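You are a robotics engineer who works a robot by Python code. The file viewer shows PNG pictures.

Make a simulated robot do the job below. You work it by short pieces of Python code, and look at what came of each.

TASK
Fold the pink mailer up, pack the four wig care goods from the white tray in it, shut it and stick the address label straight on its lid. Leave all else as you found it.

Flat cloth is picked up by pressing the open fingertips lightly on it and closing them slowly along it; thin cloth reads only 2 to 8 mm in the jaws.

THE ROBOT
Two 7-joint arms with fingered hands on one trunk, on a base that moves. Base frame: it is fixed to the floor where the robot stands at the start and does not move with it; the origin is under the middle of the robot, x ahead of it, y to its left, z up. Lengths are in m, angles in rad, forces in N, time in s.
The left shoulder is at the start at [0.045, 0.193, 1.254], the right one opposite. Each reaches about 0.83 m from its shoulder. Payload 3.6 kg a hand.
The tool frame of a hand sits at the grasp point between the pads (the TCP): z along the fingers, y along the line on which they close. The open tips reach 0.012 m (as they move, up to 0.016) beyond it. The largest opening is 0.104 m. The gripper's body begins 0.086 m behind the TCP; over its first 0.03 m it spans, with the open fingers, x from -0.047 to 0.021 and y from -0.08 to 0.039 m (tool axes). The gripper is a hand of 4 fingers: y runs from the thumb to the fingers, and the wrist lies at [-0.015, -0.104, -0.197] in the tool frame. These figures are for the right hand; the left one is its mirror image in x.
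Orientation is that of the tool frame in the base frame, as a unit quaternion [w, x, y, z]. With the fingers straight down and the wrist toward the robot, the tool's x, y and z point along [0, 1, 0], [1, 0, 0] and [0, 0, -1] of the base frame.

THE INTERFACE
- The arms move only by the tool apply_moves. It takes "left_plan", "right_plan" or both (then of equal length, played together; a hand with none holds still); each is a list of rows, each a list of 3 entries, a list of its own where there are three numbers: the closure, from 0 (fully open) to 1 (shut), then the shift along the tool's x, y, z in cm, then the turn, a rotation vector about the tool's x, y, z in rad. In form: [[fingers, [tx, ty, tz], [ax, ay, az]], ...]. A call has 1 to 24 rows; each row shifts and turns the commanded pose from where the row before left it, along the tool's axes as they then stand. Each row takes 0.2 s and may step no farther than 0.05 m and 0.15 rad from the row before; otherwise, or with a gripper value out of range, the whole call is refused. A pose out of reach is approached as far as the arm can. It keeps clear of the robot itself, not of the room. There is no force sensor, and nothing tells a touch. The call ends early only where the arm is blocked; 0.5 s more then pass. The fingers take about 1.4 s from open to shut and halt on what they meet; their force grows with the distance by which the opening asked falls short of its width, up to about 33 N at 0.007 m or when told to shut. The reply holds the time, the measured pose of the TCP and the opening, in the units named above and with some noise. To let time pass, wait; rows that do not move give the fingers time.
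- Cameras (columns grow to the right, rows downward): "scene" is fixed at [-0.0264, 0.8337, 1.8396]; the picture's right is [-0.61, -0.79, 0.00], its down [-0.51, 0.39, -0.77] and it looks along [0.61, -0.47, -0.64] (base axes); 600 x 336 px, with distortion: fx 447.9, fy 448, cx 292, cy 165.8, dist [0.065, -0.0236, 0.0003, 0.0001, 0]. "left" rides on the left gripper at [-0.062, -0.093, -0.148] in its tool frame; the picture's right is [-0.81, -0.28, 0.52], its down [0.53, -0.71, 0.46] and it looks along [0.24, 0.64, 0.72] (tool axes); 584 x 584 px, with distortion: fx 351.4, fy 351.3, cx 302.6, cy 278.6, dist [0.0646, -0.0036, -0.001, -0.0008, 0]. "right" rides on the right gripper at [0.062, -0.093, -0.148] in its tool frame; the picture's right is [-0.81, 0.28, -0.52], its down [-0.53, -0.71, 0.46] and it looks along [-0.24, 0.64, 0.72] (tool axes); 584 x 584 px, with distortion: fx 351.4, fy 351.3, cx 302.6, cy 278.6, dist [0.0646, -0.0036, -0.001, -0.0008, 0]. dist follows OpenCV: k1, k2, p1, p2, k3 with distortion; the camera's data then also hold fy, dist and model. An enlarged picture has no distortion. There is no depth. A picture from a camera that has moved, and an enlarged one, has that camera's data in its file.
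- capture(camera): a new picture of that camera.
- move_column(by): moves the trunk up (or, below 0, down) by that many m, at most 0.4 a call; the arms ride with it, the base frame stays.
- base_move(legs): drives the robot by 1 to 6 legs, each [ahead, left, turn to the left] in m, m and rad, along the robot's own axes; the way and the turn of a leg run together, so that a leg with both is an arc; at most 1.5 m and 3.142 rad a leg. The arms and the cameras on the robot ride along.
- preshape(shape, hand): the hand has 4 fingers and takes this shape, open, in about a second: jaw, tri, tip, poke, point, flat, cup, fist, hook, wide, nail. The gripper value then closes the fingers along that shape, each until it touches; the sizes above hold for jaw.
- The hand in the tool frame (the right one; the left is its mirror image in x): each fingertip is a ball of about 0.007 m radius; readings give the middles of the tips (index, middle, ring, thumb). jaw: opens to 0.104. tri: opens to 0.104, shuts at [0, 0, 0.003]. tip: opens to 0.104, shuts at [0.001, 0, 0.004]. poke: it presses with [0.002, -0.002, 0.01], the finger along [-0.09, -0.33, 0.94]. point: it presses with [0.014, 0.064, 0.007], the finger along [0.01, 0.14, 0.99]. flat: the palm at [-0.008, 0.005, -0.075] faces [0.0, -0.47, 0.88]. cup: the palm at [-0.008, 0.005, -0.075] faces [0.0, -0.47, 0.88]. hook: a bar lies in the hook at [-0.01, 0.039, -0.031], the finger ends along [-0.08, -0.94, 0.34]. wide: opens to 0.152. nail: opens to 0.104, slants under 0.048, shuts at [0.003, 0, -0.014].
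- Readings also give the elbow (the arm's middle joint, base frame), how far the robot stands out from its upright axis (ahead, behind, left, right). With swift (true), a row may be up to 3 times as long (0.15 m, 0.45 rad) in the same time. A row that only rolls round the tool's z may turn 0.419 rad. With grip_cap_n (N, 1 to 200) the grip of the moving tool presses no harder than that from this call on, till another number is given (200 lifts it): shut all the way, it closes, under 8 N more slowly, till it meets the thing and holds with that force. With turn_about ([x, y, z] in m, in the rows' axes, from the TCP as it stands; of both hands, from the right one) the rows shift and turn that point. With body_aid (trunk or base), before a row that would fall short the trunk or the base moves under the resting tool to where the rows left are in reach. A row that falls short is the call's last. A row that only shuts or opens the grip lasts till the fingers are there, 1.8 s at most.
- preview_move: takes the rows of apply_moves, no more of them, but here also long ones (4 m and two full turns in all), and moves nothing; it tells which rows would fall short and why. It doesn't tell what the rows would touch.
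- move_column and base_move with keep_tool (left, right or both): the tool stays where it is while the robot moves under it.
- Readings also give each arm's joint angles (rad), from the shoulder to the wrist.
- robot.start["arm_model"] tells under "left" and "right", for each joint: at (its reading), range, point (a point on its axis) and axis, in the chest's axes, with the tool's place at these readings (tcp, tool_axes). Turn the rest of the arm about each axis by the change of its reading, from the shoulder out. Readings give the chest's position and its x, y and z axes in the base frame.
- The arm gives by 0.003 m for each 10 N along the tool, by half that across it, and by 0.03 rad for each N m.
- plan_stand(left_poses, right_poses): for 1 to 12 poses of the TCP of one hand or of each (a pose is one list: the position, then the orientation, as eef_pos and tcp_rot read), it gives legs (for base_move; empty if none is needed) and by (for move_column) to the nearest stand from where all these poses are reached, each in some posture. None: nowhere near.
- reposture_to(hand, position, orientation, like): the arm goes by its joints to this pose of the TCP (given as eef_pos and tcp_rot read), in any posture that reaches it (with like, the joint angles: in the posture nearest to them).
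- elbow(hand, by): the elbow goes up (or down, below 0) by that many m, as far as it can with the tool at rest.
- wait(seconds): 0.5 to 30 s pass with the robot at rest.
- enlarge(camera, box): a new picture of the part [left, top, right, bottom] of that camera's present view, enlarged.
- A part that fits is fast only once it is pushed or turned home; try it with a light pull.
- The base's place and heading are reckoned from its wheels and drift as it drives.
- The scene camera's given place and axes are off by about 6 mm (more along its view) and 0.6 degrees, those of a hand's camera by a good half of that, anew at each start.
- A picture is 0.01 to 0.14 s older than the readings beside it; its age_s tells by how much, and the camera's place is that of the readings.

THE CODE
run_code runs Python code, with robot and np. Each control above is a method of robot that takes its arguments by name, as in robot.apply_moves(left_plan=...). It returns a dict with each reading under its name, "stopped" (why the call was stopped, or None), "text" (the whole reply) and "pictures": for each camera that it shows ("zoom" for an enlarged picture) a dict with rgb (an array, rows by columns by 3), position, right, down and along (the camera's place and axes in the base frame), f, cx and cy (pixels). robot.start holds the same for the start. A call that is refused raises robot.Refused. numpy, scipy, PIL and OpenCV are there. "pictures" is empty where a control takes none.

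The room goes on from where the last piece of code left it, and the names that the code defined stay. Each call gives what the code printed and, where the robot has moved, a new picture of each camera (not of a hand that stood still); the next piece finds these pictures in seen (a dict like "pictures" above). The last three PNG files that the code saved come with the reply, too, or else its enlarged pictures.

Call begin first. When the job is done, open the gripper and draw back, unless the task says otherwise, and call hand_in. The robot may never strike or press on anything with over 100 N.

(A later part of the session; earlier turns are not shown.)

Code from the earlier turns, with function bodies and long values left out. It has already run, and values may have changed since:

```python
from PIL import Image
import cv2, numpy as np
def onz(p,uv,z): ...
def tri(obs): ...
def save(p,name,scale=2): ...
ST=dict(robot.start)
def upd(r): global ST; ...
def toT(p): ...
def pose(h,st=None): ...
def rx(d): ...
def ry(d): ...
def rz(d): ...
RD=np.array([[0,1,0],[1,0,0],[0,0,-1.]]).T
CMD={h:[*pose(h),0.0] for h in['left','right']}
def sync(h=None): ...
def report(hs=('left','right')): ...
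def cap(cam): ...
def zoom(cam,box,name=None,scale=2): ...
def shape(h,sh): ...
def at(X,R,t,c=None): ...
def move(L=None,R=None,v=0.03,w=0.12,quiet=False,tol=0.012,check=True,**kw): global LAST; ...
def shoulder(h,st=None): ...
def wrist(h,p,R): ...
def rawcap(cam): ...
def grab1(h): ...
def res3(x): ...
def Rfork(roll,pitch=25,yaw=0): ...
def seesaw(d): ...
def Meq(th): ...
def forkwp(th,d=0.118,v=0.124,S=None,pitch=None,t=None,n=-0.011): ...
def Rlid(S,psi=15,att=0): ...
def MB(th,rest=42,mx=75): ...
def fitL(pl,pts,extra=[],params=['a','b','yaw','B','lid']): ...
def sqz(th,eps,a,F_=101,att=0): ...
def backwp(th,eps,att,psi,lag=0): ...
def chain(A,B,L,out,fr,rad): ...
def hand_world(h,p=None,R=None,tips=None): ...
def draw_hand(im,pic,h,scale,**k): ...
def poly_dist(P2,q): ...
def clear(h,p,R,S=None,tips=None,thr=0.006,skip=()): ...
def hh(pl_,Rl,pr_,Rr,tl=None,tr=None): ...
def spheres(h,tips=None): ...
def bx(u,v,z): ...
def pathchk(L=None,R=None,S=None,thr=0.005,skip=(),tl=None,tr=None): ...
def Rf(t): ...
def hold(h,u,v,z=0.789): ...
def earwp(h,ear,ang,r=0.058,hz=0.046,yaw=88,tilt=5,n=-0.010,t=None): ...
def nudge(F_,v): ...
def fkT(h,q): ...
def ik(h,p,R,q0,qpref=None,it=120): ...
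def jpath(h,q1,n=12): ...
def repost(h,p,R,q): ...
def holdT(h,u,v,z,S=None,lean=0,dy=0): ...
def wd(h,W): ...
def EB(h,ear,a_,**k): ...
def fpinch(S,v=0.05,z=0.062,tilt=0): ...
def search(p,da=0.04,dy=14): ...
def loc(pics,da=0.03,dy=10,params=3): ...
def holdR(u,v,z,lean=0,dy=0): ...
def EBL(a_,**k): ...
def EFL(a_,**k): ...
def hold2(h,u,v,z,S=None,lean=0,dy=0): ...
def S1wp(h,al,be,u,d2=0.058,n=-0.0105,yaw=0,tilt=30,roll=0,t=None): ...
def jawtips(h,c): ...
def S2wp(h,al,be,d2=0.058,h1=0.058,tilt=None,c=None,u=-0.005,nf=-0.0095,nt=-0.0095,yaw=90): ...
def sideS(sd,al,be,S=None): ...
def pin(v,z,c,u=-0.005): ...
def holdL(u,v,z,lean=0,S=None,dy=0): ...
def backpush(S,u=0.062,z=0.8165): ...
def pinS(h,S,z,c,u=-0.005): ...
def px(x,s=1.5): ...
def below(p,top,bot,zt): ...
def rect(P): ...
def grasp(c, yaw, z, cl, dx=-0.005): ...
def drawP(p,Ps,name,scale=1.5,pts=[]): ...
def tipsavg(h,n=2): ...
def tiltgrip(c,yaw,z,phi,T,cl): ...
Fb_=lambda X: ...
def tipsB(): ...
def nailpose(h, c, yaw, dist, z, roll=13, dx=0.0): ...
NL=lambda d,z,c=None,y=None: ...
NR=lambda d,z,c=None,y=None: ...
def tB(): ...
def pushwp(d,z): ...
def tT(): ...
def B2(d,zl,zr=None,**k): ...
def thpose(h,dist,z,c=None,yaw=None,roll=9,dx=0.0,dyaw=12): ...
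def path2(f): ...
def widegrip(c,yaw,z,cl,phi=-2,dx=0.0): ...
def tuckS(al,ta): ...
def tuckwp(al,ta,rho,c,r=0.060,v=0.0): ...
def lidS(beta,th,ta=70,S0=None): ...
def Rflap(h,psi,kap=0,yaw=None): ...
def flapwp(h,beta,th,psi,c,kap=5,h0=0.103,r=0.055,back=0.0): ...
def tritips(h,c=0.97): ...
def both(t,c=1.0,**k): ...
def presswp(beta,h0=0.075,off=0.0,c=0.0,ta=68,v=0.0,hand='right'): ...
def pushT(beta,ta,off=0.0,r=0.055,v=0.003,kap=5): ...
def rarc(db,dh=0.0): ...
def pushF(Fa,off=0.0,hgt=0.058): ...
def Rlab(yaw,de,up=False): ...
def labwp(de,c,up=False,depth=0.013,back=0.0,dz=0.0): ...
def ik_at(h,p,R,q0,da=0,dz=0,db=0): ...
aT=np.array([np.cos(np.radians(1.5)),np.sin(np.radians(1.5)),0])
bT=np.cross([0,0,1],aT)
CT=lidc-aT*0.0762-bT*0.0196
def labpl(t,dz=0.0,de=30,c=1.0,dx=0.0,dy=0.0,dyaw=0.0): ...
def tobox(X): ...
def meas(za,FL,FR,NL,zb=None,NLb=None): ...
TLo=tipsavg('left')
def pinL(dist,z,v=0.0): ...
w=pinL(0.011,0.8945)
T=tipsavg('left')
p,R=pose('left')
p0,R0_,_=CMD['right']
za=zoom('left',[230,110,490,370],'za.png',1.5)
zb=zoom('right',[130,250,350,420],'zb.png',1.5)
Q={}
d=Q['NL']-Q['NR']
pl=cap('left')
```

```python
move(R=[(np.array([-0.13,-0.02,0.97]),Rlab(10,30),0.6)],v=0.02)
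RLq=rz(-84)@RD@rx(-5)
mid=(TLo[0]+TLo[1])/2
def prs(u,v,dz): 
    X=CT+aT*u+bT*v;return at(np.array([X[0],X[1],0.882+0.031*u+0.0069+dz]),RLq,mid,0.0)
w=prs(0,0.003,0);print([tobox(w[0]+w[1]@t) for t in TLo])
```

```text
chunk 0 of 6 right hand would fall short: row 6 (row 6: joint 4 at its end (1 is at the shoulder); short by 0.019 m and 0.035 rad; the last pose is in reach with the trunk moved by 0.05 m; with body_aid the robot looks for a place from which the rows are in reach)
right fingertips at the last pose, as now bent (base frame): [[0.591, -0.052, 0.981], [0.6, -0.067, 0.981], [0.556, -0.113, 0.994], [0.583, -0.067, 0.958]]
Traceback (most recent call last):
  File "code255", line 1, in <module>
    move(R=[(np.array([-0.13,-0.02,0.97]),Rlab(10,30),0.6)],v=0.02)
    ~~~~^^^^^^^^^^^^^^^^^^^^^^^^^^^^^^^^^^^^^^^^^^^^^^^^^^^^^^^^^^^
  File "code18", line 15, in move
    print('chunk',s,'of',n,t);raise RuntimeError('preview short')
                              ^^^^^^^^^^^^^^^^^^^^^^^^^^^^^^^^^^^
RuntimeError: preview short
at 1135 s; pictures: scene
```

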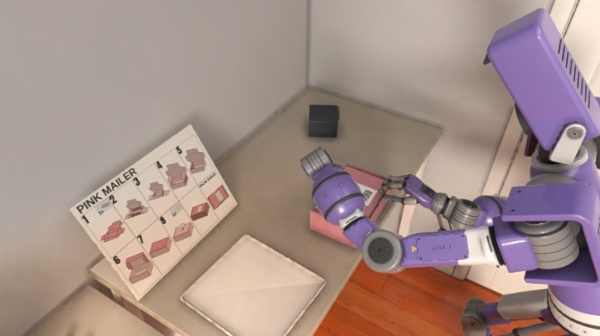

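```python
W=[(np.array([-0.105,0.05,0.945]),Rlab(3,30),0.7),(np.array([-0.07,-0.09,0.96]),Rlab(25,30),0.6)]
wd('right',W);pathchk(R=W,thr=0.02,tr=tritips('right',0.6))
move(R=W,v=0.02);print(toT(ST['right_elbow']))
RLq=rz(-84)@RD@rx(5)
mid=(TLo[0]+TLo[1])/2
def prs(u,v,dz): 
    X=CT+aT*u+bT*v;return at(np.array([X[0],X[1],0.882+0.031*u+0.0069+dz]),RLq,mid,0.0)
w=prs(0,0.003,0);print([tobox(w[0]+w[1]@t) for t in TLo])
```

```text
right wrist/dist ['[-0.33  0.02  0.95] 0.290', '[-0.27 -0.2   0.97] 0.309']
clear: {} hands f0_3-f0_7 103
right p [-0.0682 -0.0893  0.9609] err mm [1.8 0.7 0.9] rot err [-0.2  0.4  0. ] w 0.0414 q [ 0.2   0.89 -0.1   2.26 -0.89 -0.14  1.67]
[-0.5146 -0.3399  0.9629]
[array([-8.6972,  1.9851,  0.8892]), array([8.6972, 4.0149, 0.8886]), array([19.9256, 65.2717,  0.9522]), array([ -8.8699, 120.1633,   0.9009])]
at 1138 s; pictures: scene, right
```

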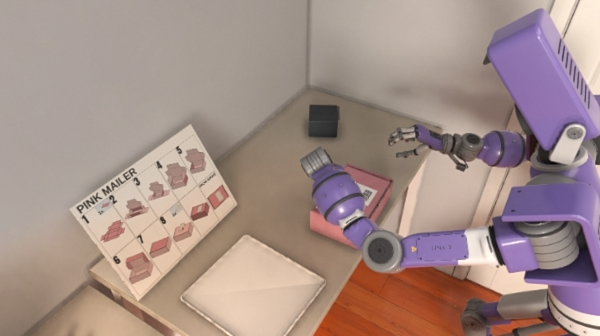

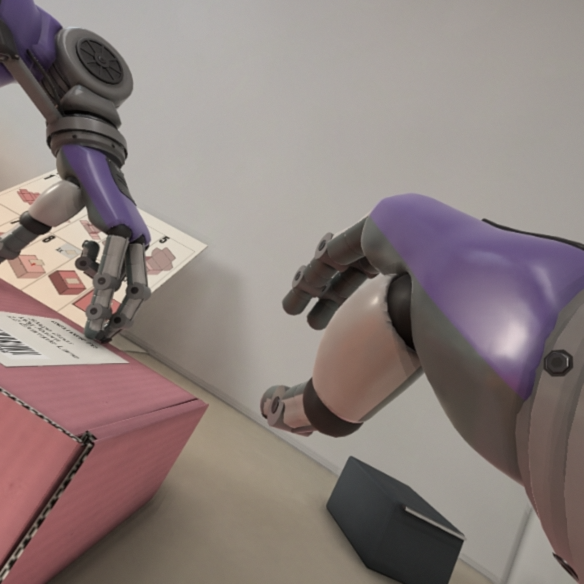

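```python
move(L=[(CMD['left'][0]+np.array([0,0,0.014]),None,0.0)],v=0.004,quiet=True)
def press(u,v,dz=-0.004,t=1.0):
    move(L=[prs(u,v,0.010)],v=0.015,quiet=True)
    move(L=[prs(u,v,dz)],v=0.003,quiet=True)
    upd(robot.wait(seconds=t));e=(pose('left')[0]-CMD['left'][0])*1000;print('press',u,v,'err mm',np.round(e,1))
    move(L=[prs(u,v,0.010)],v=0.005,quiet=True)
press(0,0.003,t=1.5)
za=zoom('left',[200,130,460,390],'za.png',1.5)
zb=zoom('right',[0,260,220,460],'zb.png',1.5)
```

```text
press 0 0.003 err mm [ 0.6 -0.2  4.8]
at 1144 s; pictures: scene, left, za.png, zb.png
```

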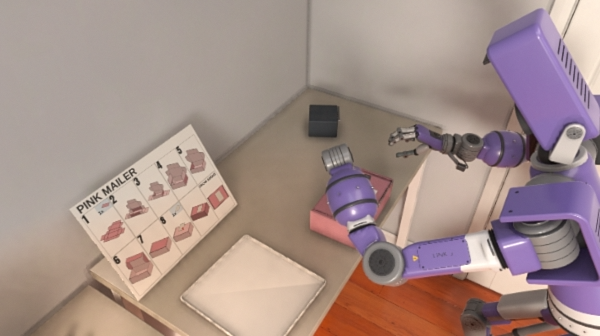

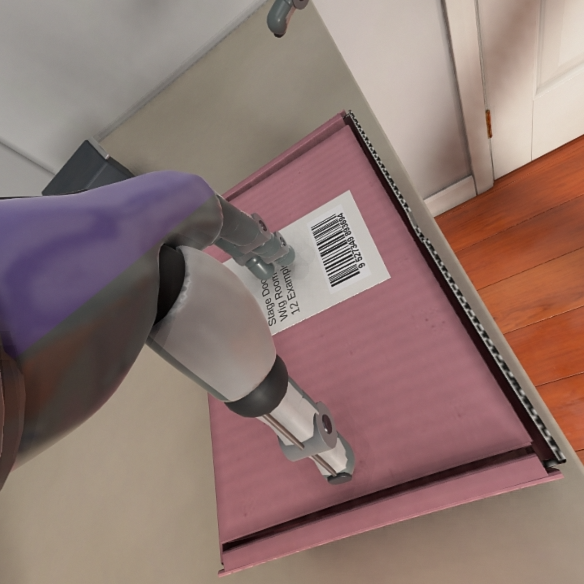

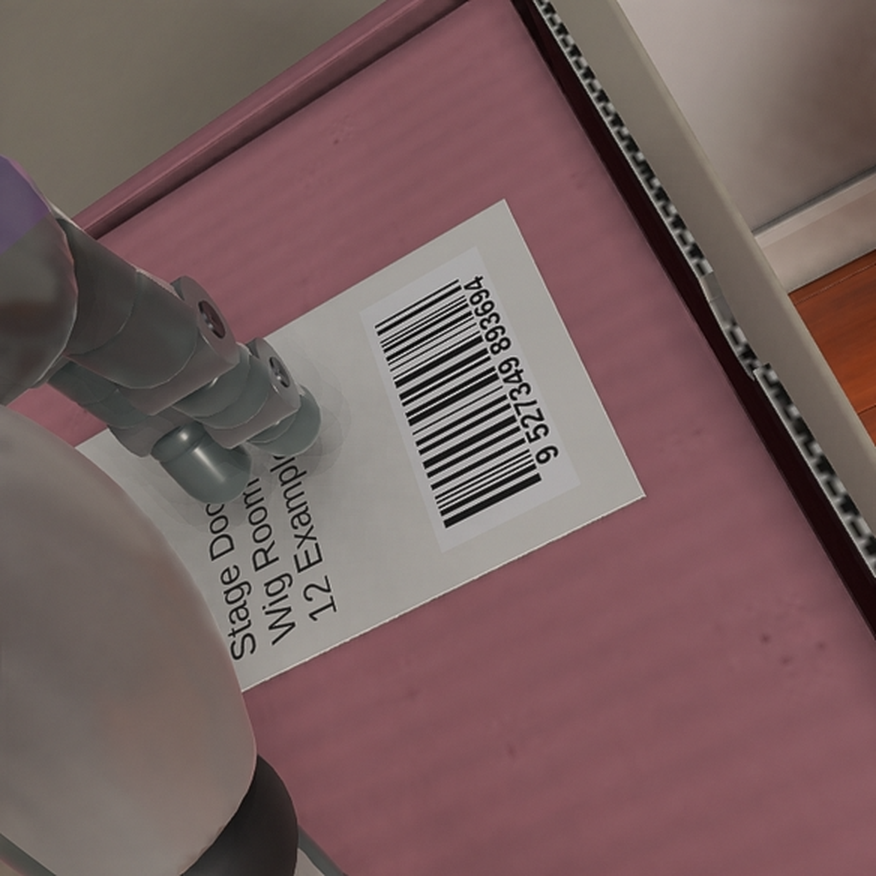

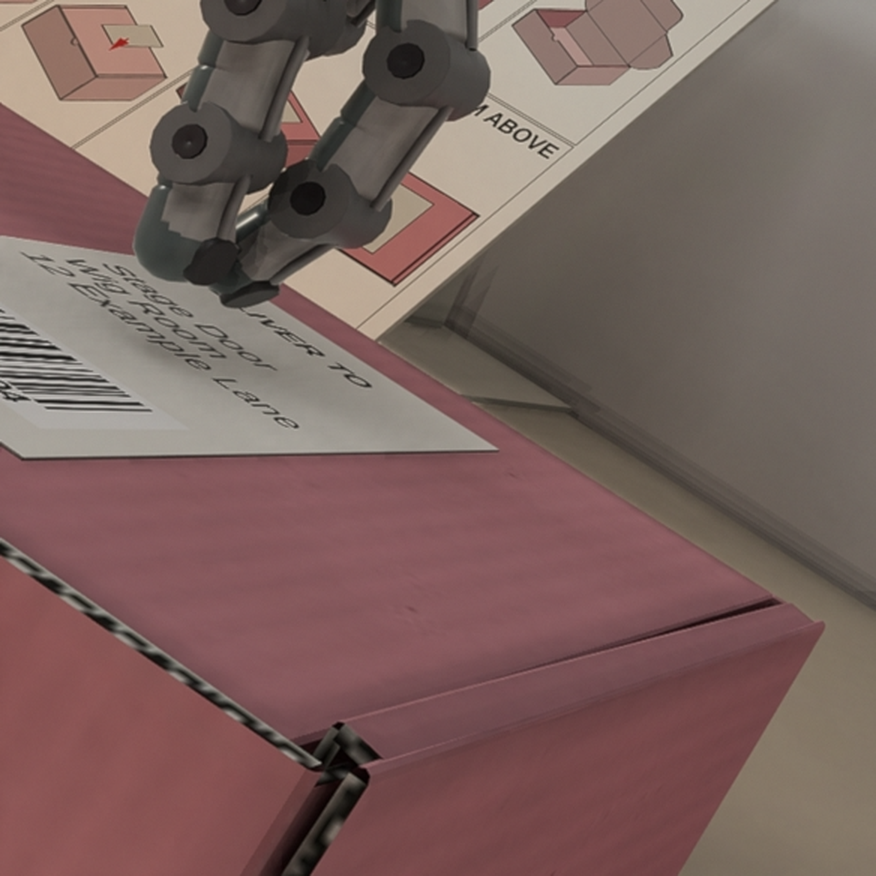

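```python
for u,v in ((-0.04,0.026),(-0.04,0.003),(-0.04,-0.02),(0.0,-0.02),(0.04,-0.02),(0.04,0.003),(0.04,0.026),(0.0,0.026)): press(u,v,dz=-0.003,t=0.7)
Lv=(np.array([0.03,0.17,0.97]),rz(-78)@RD,0.0)
move(L=[(CMD['left'][0]+np.array([0,0,0.03]),None,0.0),Lv],v=0.02)
za=zoom('left',[250,90,584,470],'za.png',1.5)
```

```text
press -0.04 0.026 err mm [1.3 0.6 3.3]
press -0.04 0.003 err mm [1.1 1.  5.1]
press -0.04 -0.02 err mm [ 1.1 -0.9  3.5]
press 0.0 -0.02 err mm [0.2 0.2 4.2]
press 0.04 -0.02 err mm [0.7 0.7 4.2]
press 0.04 0.003 err mm [1.  0.5 4.7]
press 0.04 0.026 err mm [1.6 0.6 4.2]
press 0.0 0.026 err mm [1.5 1.  3.2]
left p [0.031  0.173  0.9694] err mm [ 1.   3.  -0.6] rot err [ 0.   0.1 -0. ] w 0.103 q [ 1.62  0.41 -0.71  1.31  1.38 -1.56 -0.7 ]
at 1177 s; pictures: scene, left, za.png
```

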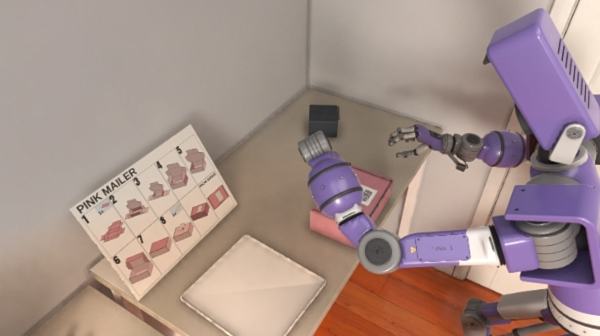

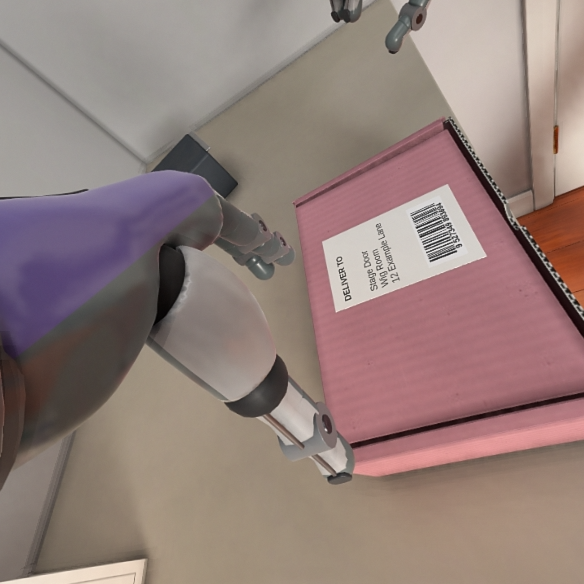

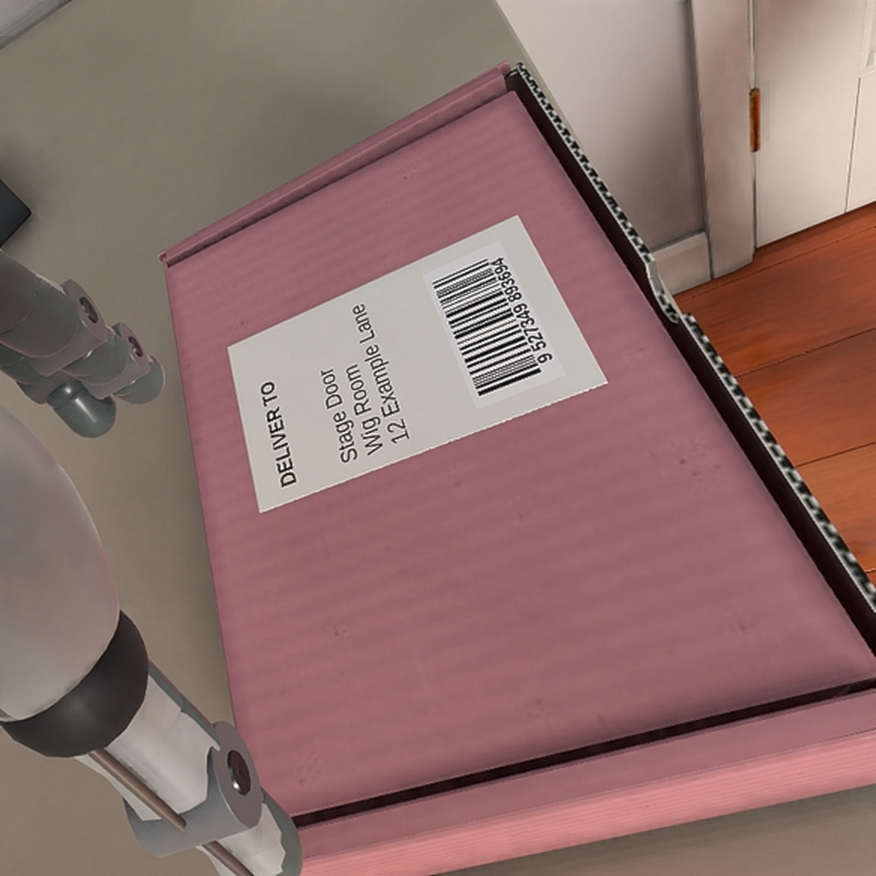

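```python
def onlid(p,uv):
    X=onz(p,uv,0.882)
    for _ in range(4): X=onz(p,uv,0.882+0.031*((X-CT)@aT))
    return X
def labrel(p,FL,FR,NR,NL,lidRR,lidRF,lidL1,lidL2):
    P=[onlid(p,px(q)) for q in(FL,FR,NR,NL)];A,B_,L1,L2=[onlid(p,px(q)) for q in(lidRR,lidRF,lidL1,lidL2)]
    ang=lambda d:round(float(np.degrees(np.arctan2(d[1],d[0]))),2)
    c=np.mean(P,0);e=(A-B_)/np.linalg.norm(A-B_);n=np.cross([0,0,1],e)
    print('label long edges',ang(P[0]-P[3]),ang(P[1]-P[2]),'lid edges',ang(A-B_),ang(L1-L2),'centre from right lid edge mm',round((c-A)@n*1000,1),'from hinge',round((A-c)@e*1000,1))
labrel(za,(260,513),(228,347),(517,215),(607,383),(168,268),(513,91),(296,816),(870,676))
za_before=za
move(L=[prs(0,0.015,0.03),prs(0,0.015,0.008)],v=0.02,quiet=True)
move(L=[prs(0,0.015,-0.0003)],v=0.003)
move(L=[prs(0,0.003,-0.0003)],v=0.002)
move(L=[prs(0,0.003,0.03),Lv],v=0.015)
za=zoom('left',[250,90,584,470],'za.png',1.5)
```

```text
label long edges 0.86 0.85 lid edges 1.23 1.37 centre from right lid edge mm 96.8 from hinge 76.3
left p [-0.0204  0.1502  0.8981] err mm [1.1 2.2 1.1] rot err [-0.4 -0.3  0.2] w 0.1026 q [ 1.46  0.44 -0.78  1.51  1.31 -1.52 -0.68]
left p [-0.0196  0.1389  0.8987] err mm [1.5 2.9 1.7] rot err [-0.4 -0.3  0.2] w 0.1039 q [ 1.46  0.41 -0.79  1.5   1.3  -1.52 -0.67]
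left p [0.0297 0.1724 0.9693] err mm [-0.3  2.4 -0.7] rot err [ 0.   0.1 -0. ] w 0.1038 q [ 1.62  0.42 -0.71  1.31  1.39 -1.56 -0.7 ]
at 1184 s; pictures: scene, za.png
```

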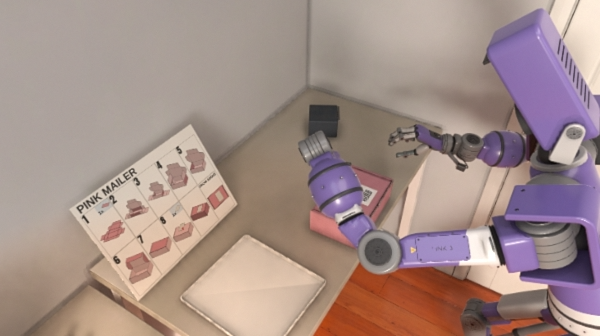

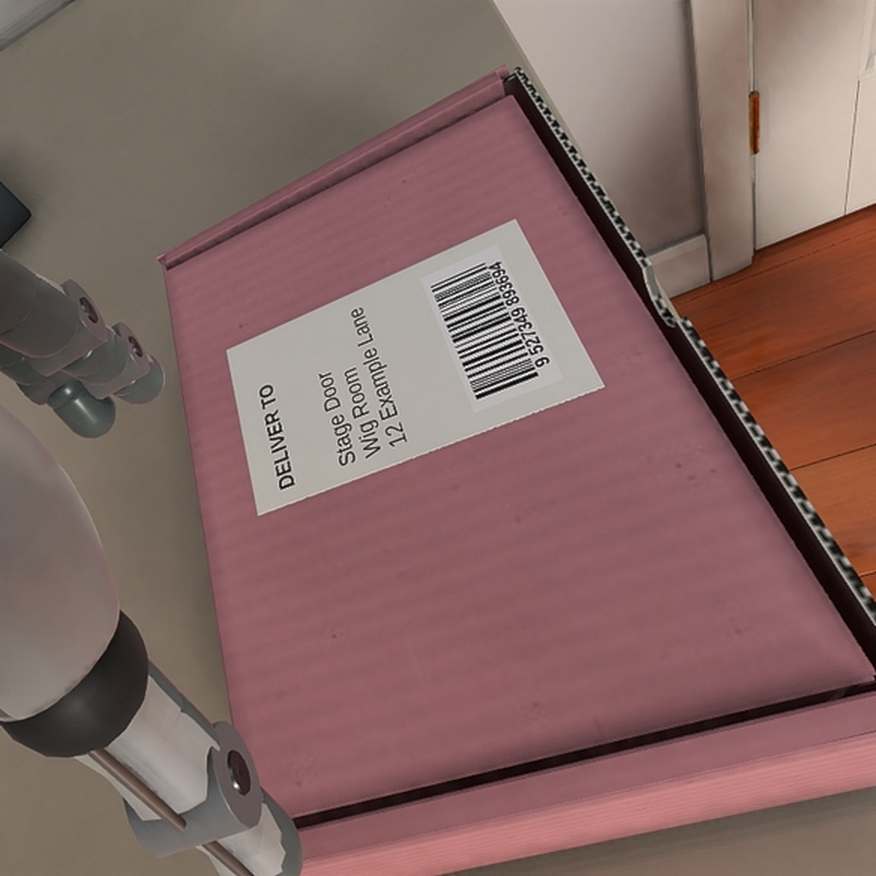

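```python
move(L=[prs(0,0.012,0.03),prs(0,0.012,0.008)],v=0.02,quiet=True)
move(L=[prs(0,0.012,-0.002)],v=0.003)
move(L=[prs(0,0.003,-0.002)],v=0.0015)
move(L=[prs(0,0.003,0.03),Lv],v=0.015)
za=zoom('left',[250,90,584,470],'za.png',1.5)
```

```text
left p [-0.0205  0.1464  0.898 ] err mm [0.9 1.4 2.7] rot err [-0.8 -0.2  0.2] w 0.1033 q [ 1.46  0.44 -0.79  1.51  1.32 -1.51 -0.68]
left p [-0.0208  0.1387  0.8984] err mm [0.4 2.7 3.1] rot err [-1.1 -0.3  0.2] w 0.1036 q [ 1.46  0.42 -0.79  1.5   1.31 -1.51 -0.67]
left p [0.0305 0.1722 0.9692] err mm [ 0.5  2.2 -0.8] rot err [ 0.1  0.2 -0. ] w 0.1036 q [ 1.62  0.41 -0.7   1.31  1.38 -1.57 -0.7 ]
at 1190 s; pictures: scene, za.png
```

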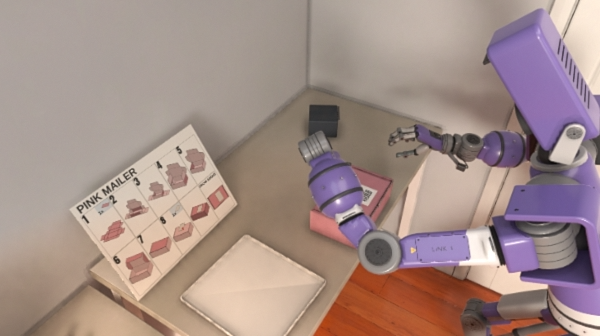

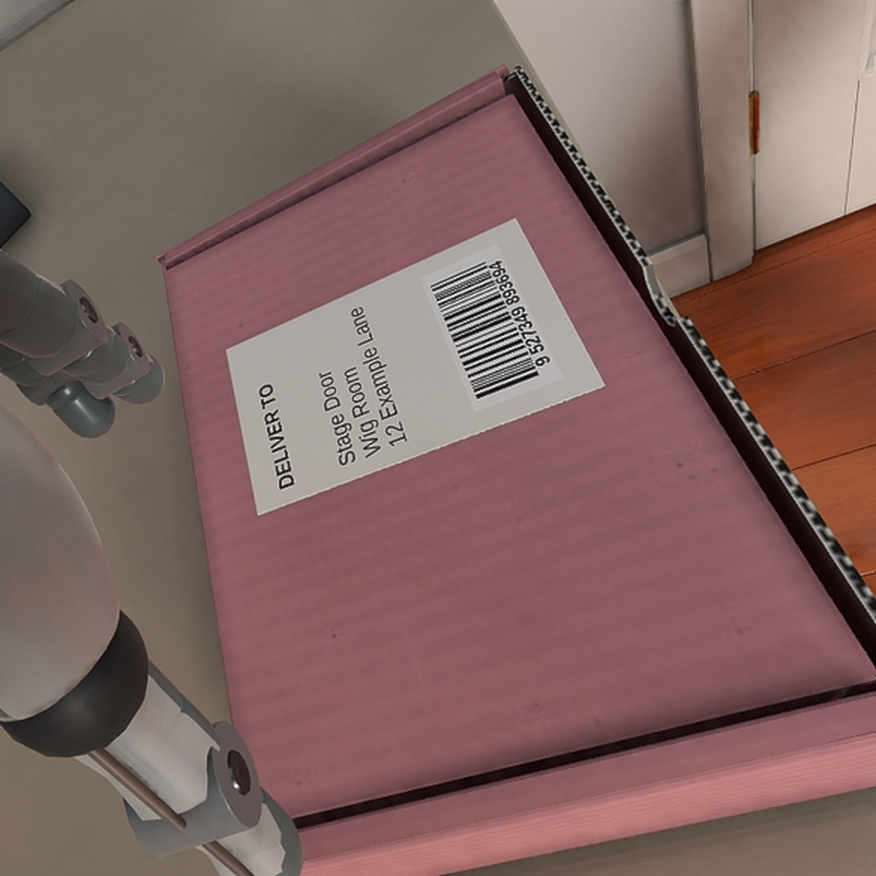

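```python
move(R=[(np.array([-0.05,-0.16,0.97]),Rlab(35,30),0.6)],v=0.02);print(toT(ST['right_elbow']))
RLt=rz(-80)@RD@rx(-6)
def prt(u,v,dz):
    X=CT+aT*u+bT*v;return at(np.array([X[0],X[1],0.882+0.031*u+0.0069+dz]),RLt,TLo[3],0.0)
w=prt(0,0,0);print([tobox(w[0]+w[1]@t) for t in TLo]);pathchk(L=[prt(-0.005,0.003,0.04),prt(-0.005,0.003,0.008)],thr=0.006)
move(L=[prt(-0.005,0.003,0.04),prt(-0.005,0.003,0.008)],v=0.02,quiet=True)
move(L=[prt(-0.005,0.003,-0.002)],v=0.003)
zq0=zoom('left',[230,330,484,584],'zq0.png',1.5)
move(L=[prt(0.007,0.003,-0.002)],v=0.0015)
zq1=zoom('left',[230,330,484,584],'zq1.png',1.5)
move(L=[prt(0.007,0.003,0.04),Lv],v=0.015)
za=zoom('left',[250,90,584,470],'za.png',1.5)
```

```text
right p [-0.0486 -0.1589  0.9707] err mm [1.4 1.1 0.7] rot err [0.1 0.4 0.1] w 0.0414 q [ 0.26  0.8   0.2   1.98 -0.84  0.44  1.74]
[-0.5079 -0.3275  0.9486]
[array([   8.4264, -117.9478,    0.8999]), array([  25.6567, -114.8433,    0.8991]), array([ 30.9549, -42.0463,   0.9501]), array([0.    , 0.    , 0.8889])]
clear: {} hands f0_5-f0_7 102
left p [-0.0094  0.0218  0.8962] err mm [0.8 1.9 1.8] rot err [ 0.2 -0.1  0.1] w 0.1039 q [ 1.45  0.21 -0.83  1.4   1.22 -1.3  -0.57]
left p [0.0014 0.0217 0.8953] err mm [-0.4  1.5  0.5] rot err [ 0.4 -0.1  0.5] w 0.0978 q [ 1.47  0.19 -0.83  1.34  1.22 -1.3  -0.6 ]
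left p [0.0297 0.1723 0.969 ] err mm [-0.3  2.3 -1. ] rot err [-0.2  0.1 -0. ] w 0.1018 q [ 1.61  0.41 -0.69  1.32  1.38 -1.57 -0.7 ]
at 1201 s; pictures: scene, right, zq0.png, zq1.png, za.png
```

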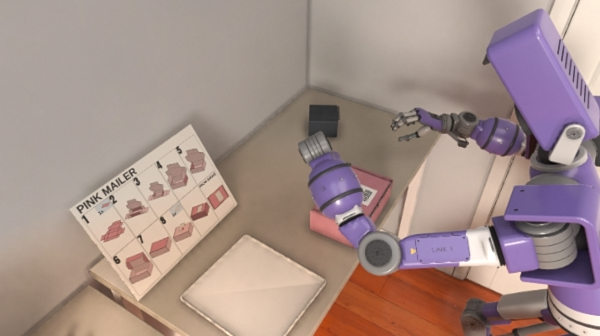

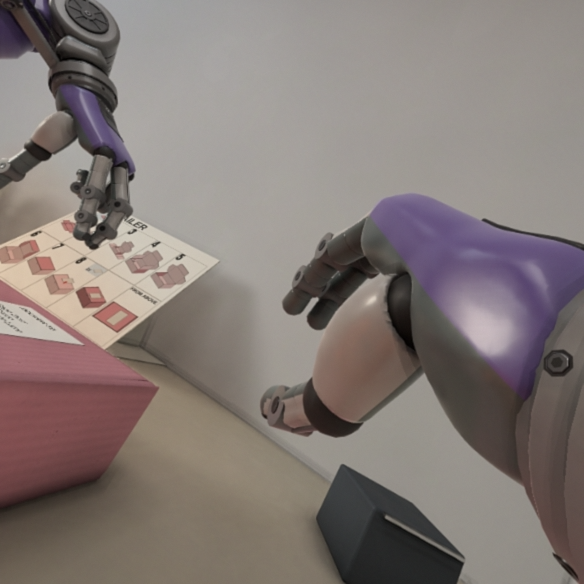

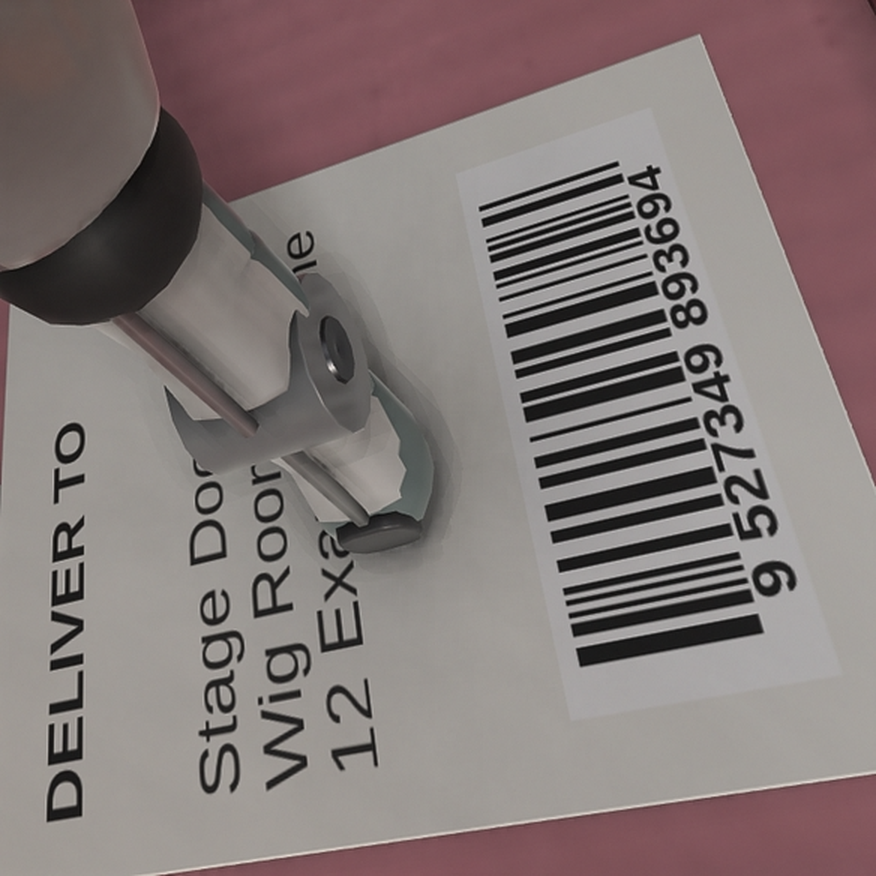

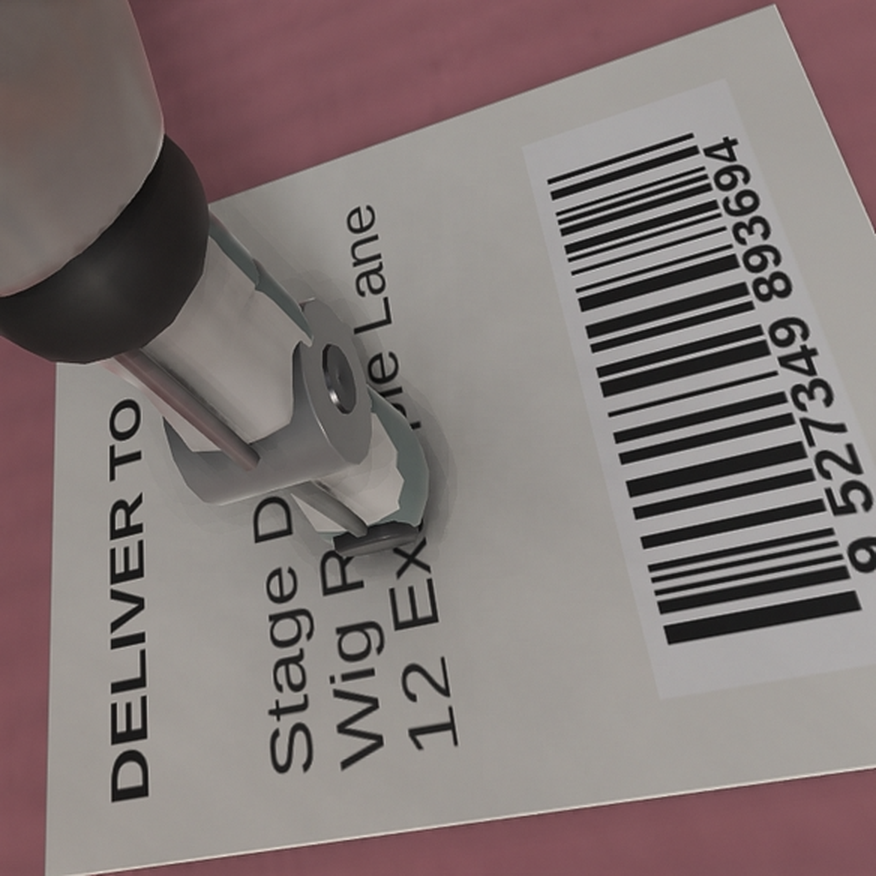

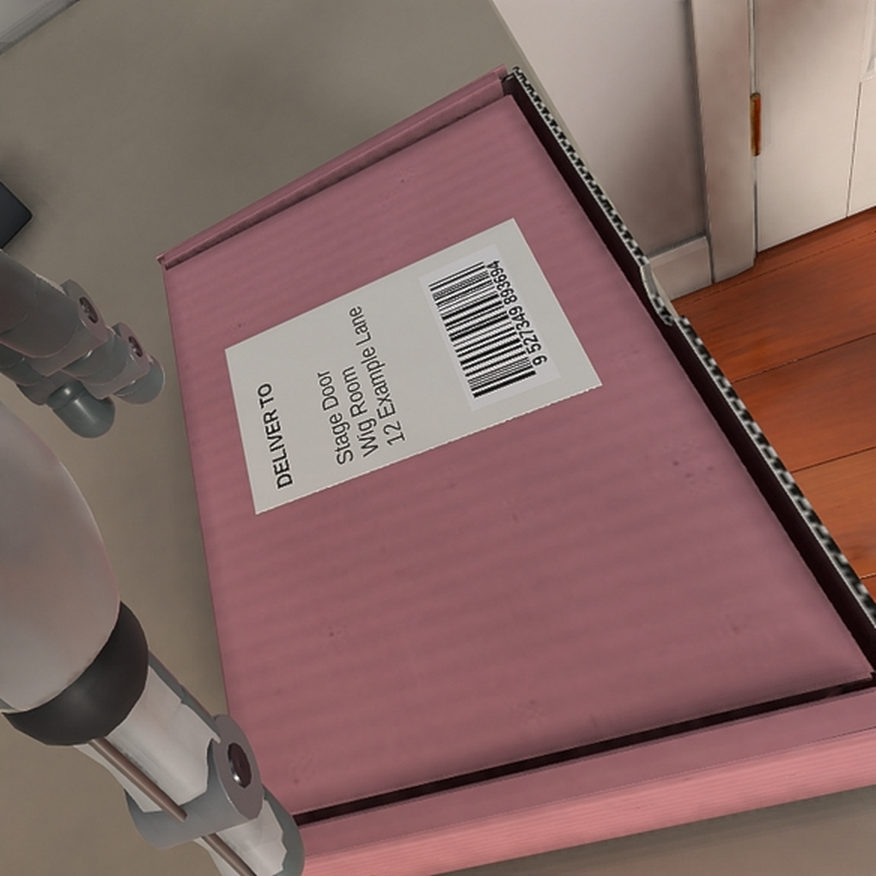

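```python
move(L=[(np.array([0.0,0.36,1.03]),rz(-45)@ry(-15)@RD,0.0)],R=[(np.array([-0.04,-0.17,1.04]),Rlab(35,40),0.0)],v=0.03,grip_cap_n=200)
shape('left','jaw');shape('right','jaw')
r=upd(robot.base_move(legs=[[-0.07,0,0]]));sync();print(r['stopped'],toT(ST['right_elbow']))
upd(robot.wait(seconds=10))
now=robot.capture(camera='scene')['pictures']['scene']['rgb'];st0=robot.start['pictures']['scene']['rgb']
im=np.concatenate([st0,now],0);Image.fromarray(im).resize((1200,1344),Image.BICUBIC).save('cmp.png')
zs=zoom('scene',[290,145,410,255],'zs.png',1.5)
za=zoom('left',[330,40,584,330],'za.png',1.5)
```

```text
left p [0.0012 0.3621 1.0301] err mm [1.2 2.1 0.1] rot err [0.2 0.1 0.1] w 0.1017 q [ 1.25  0.94 -0.27  1.71  1.5  -1.32 -0.38]
right p [-0.0379 -0.1708  1.0415] err mm [ 2.1 -0.8  1.5] rot err [0.3 0.1 0.3] w 0.0984 q [ 0.18  1.3   0.25  2.08 -0.77  0.22  2.08]
None [-0.5484 -0.3998  1.0813]
at 1217 s; pictures: scene, right, left, cmp.png, zs.png, za.png
```

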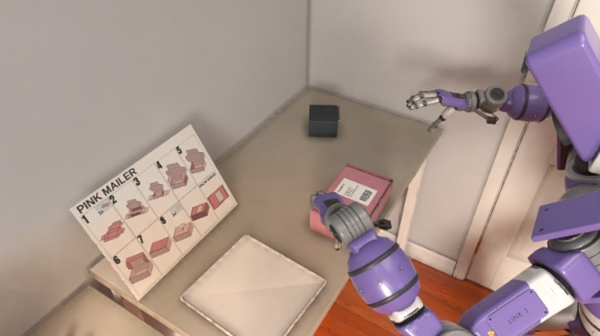

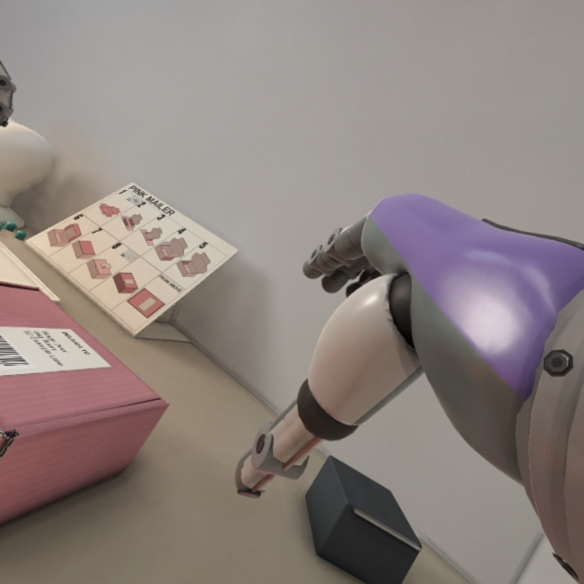

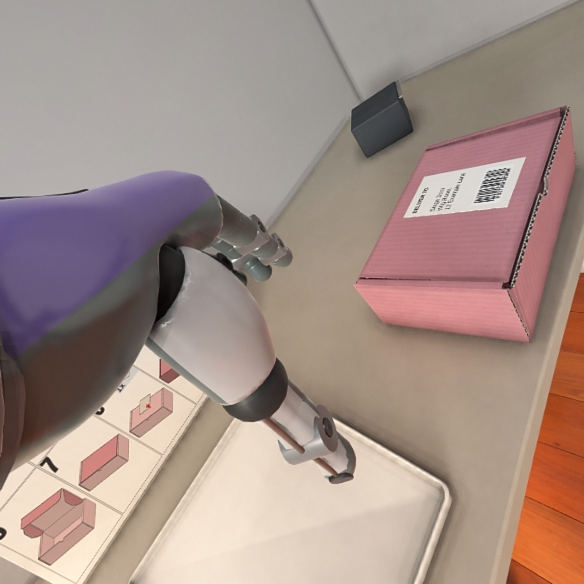

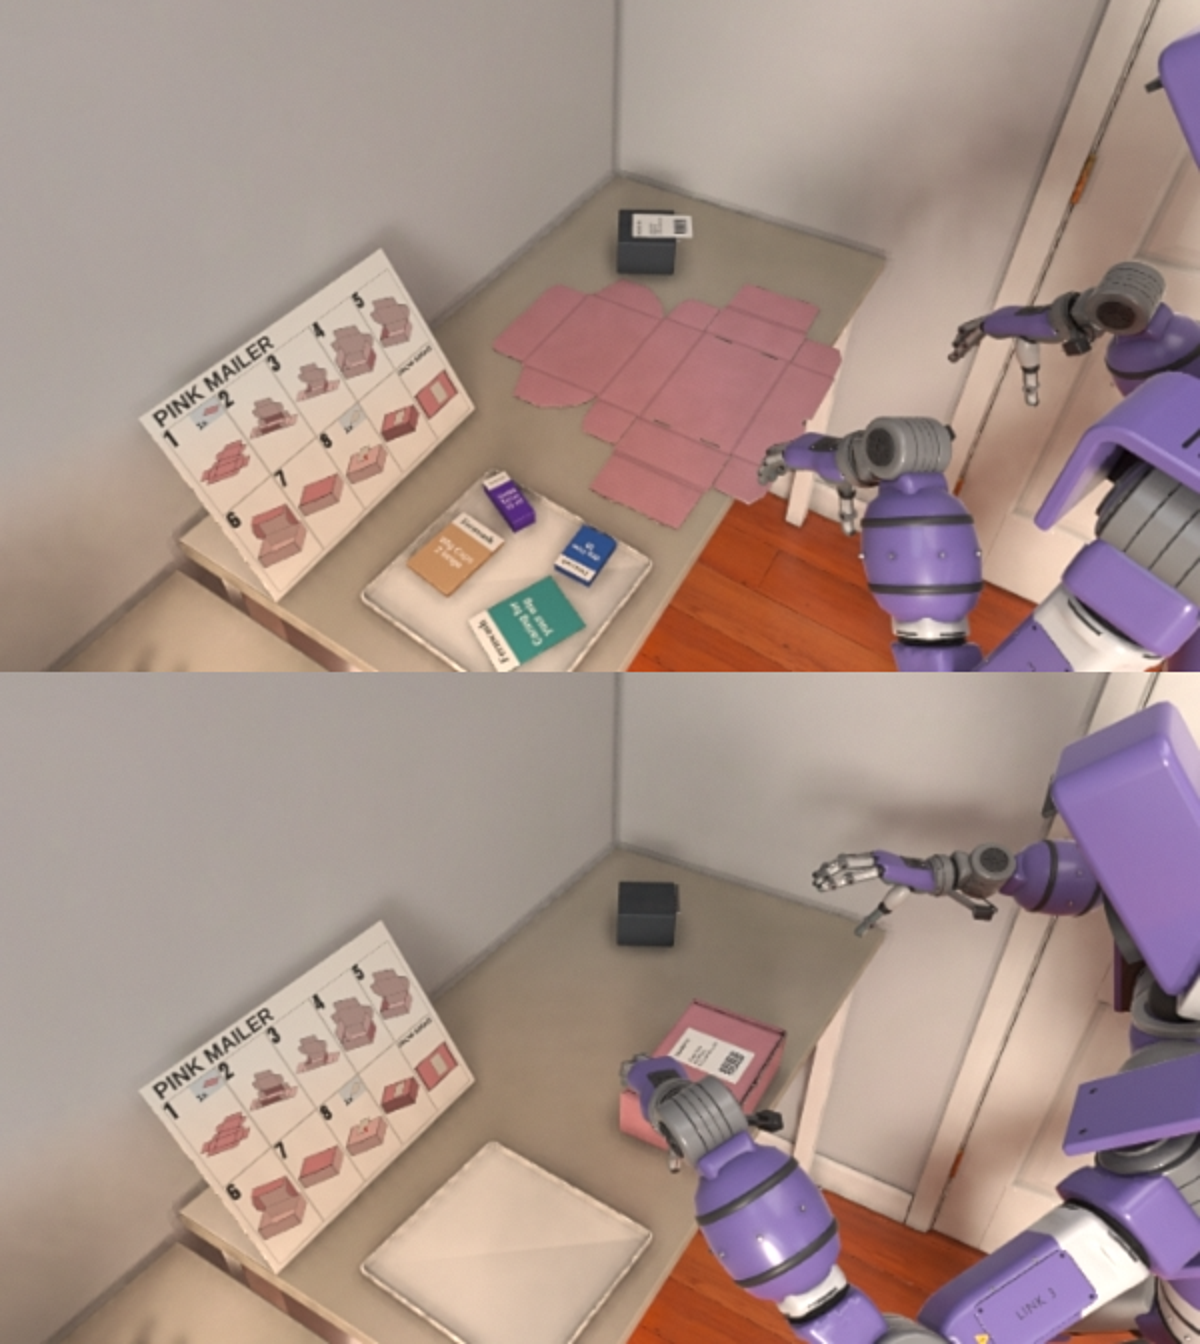

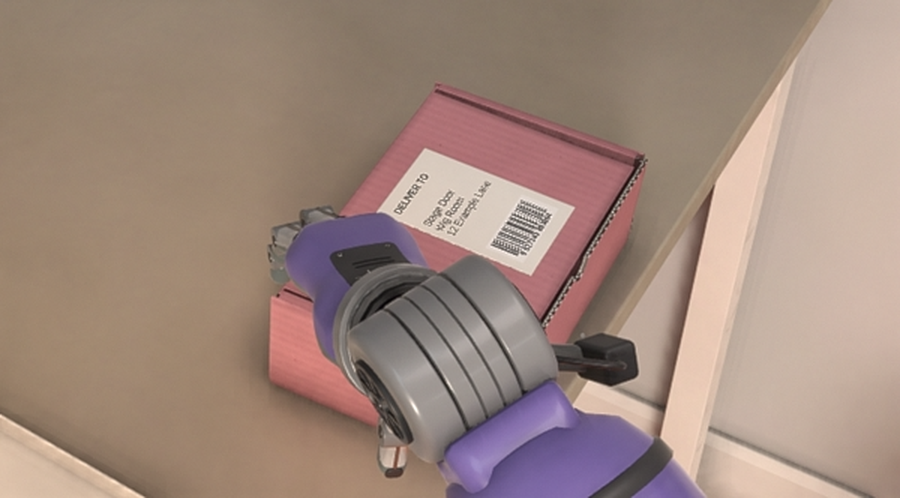

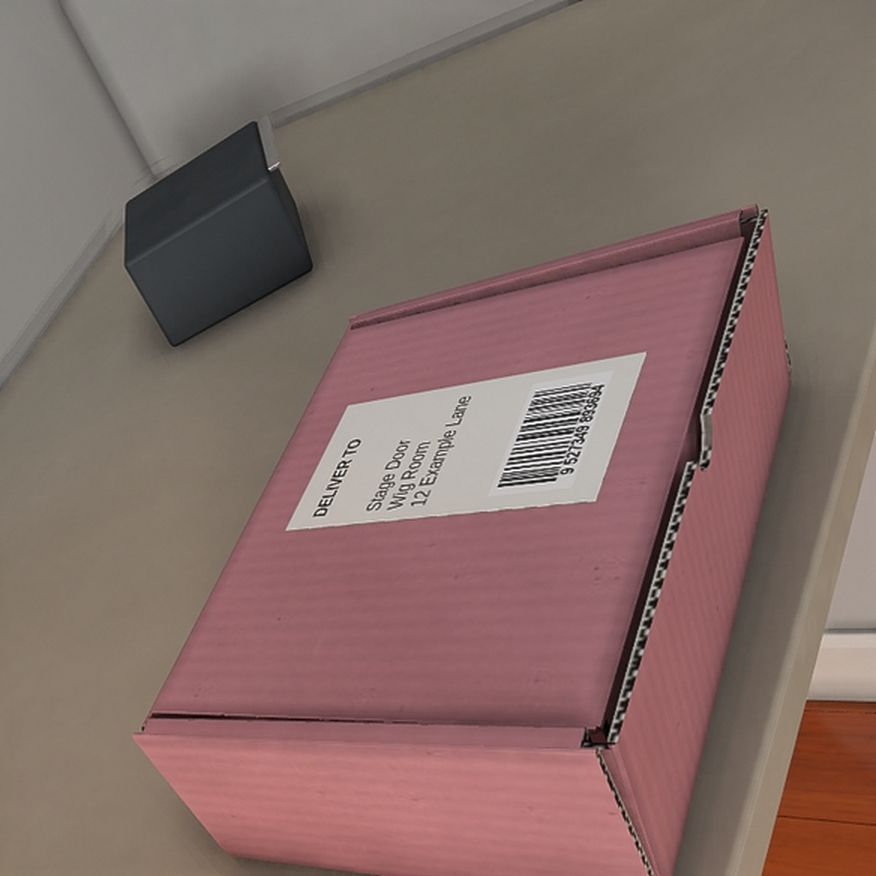

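Request:
hand_in()

```text
Handed in.
```

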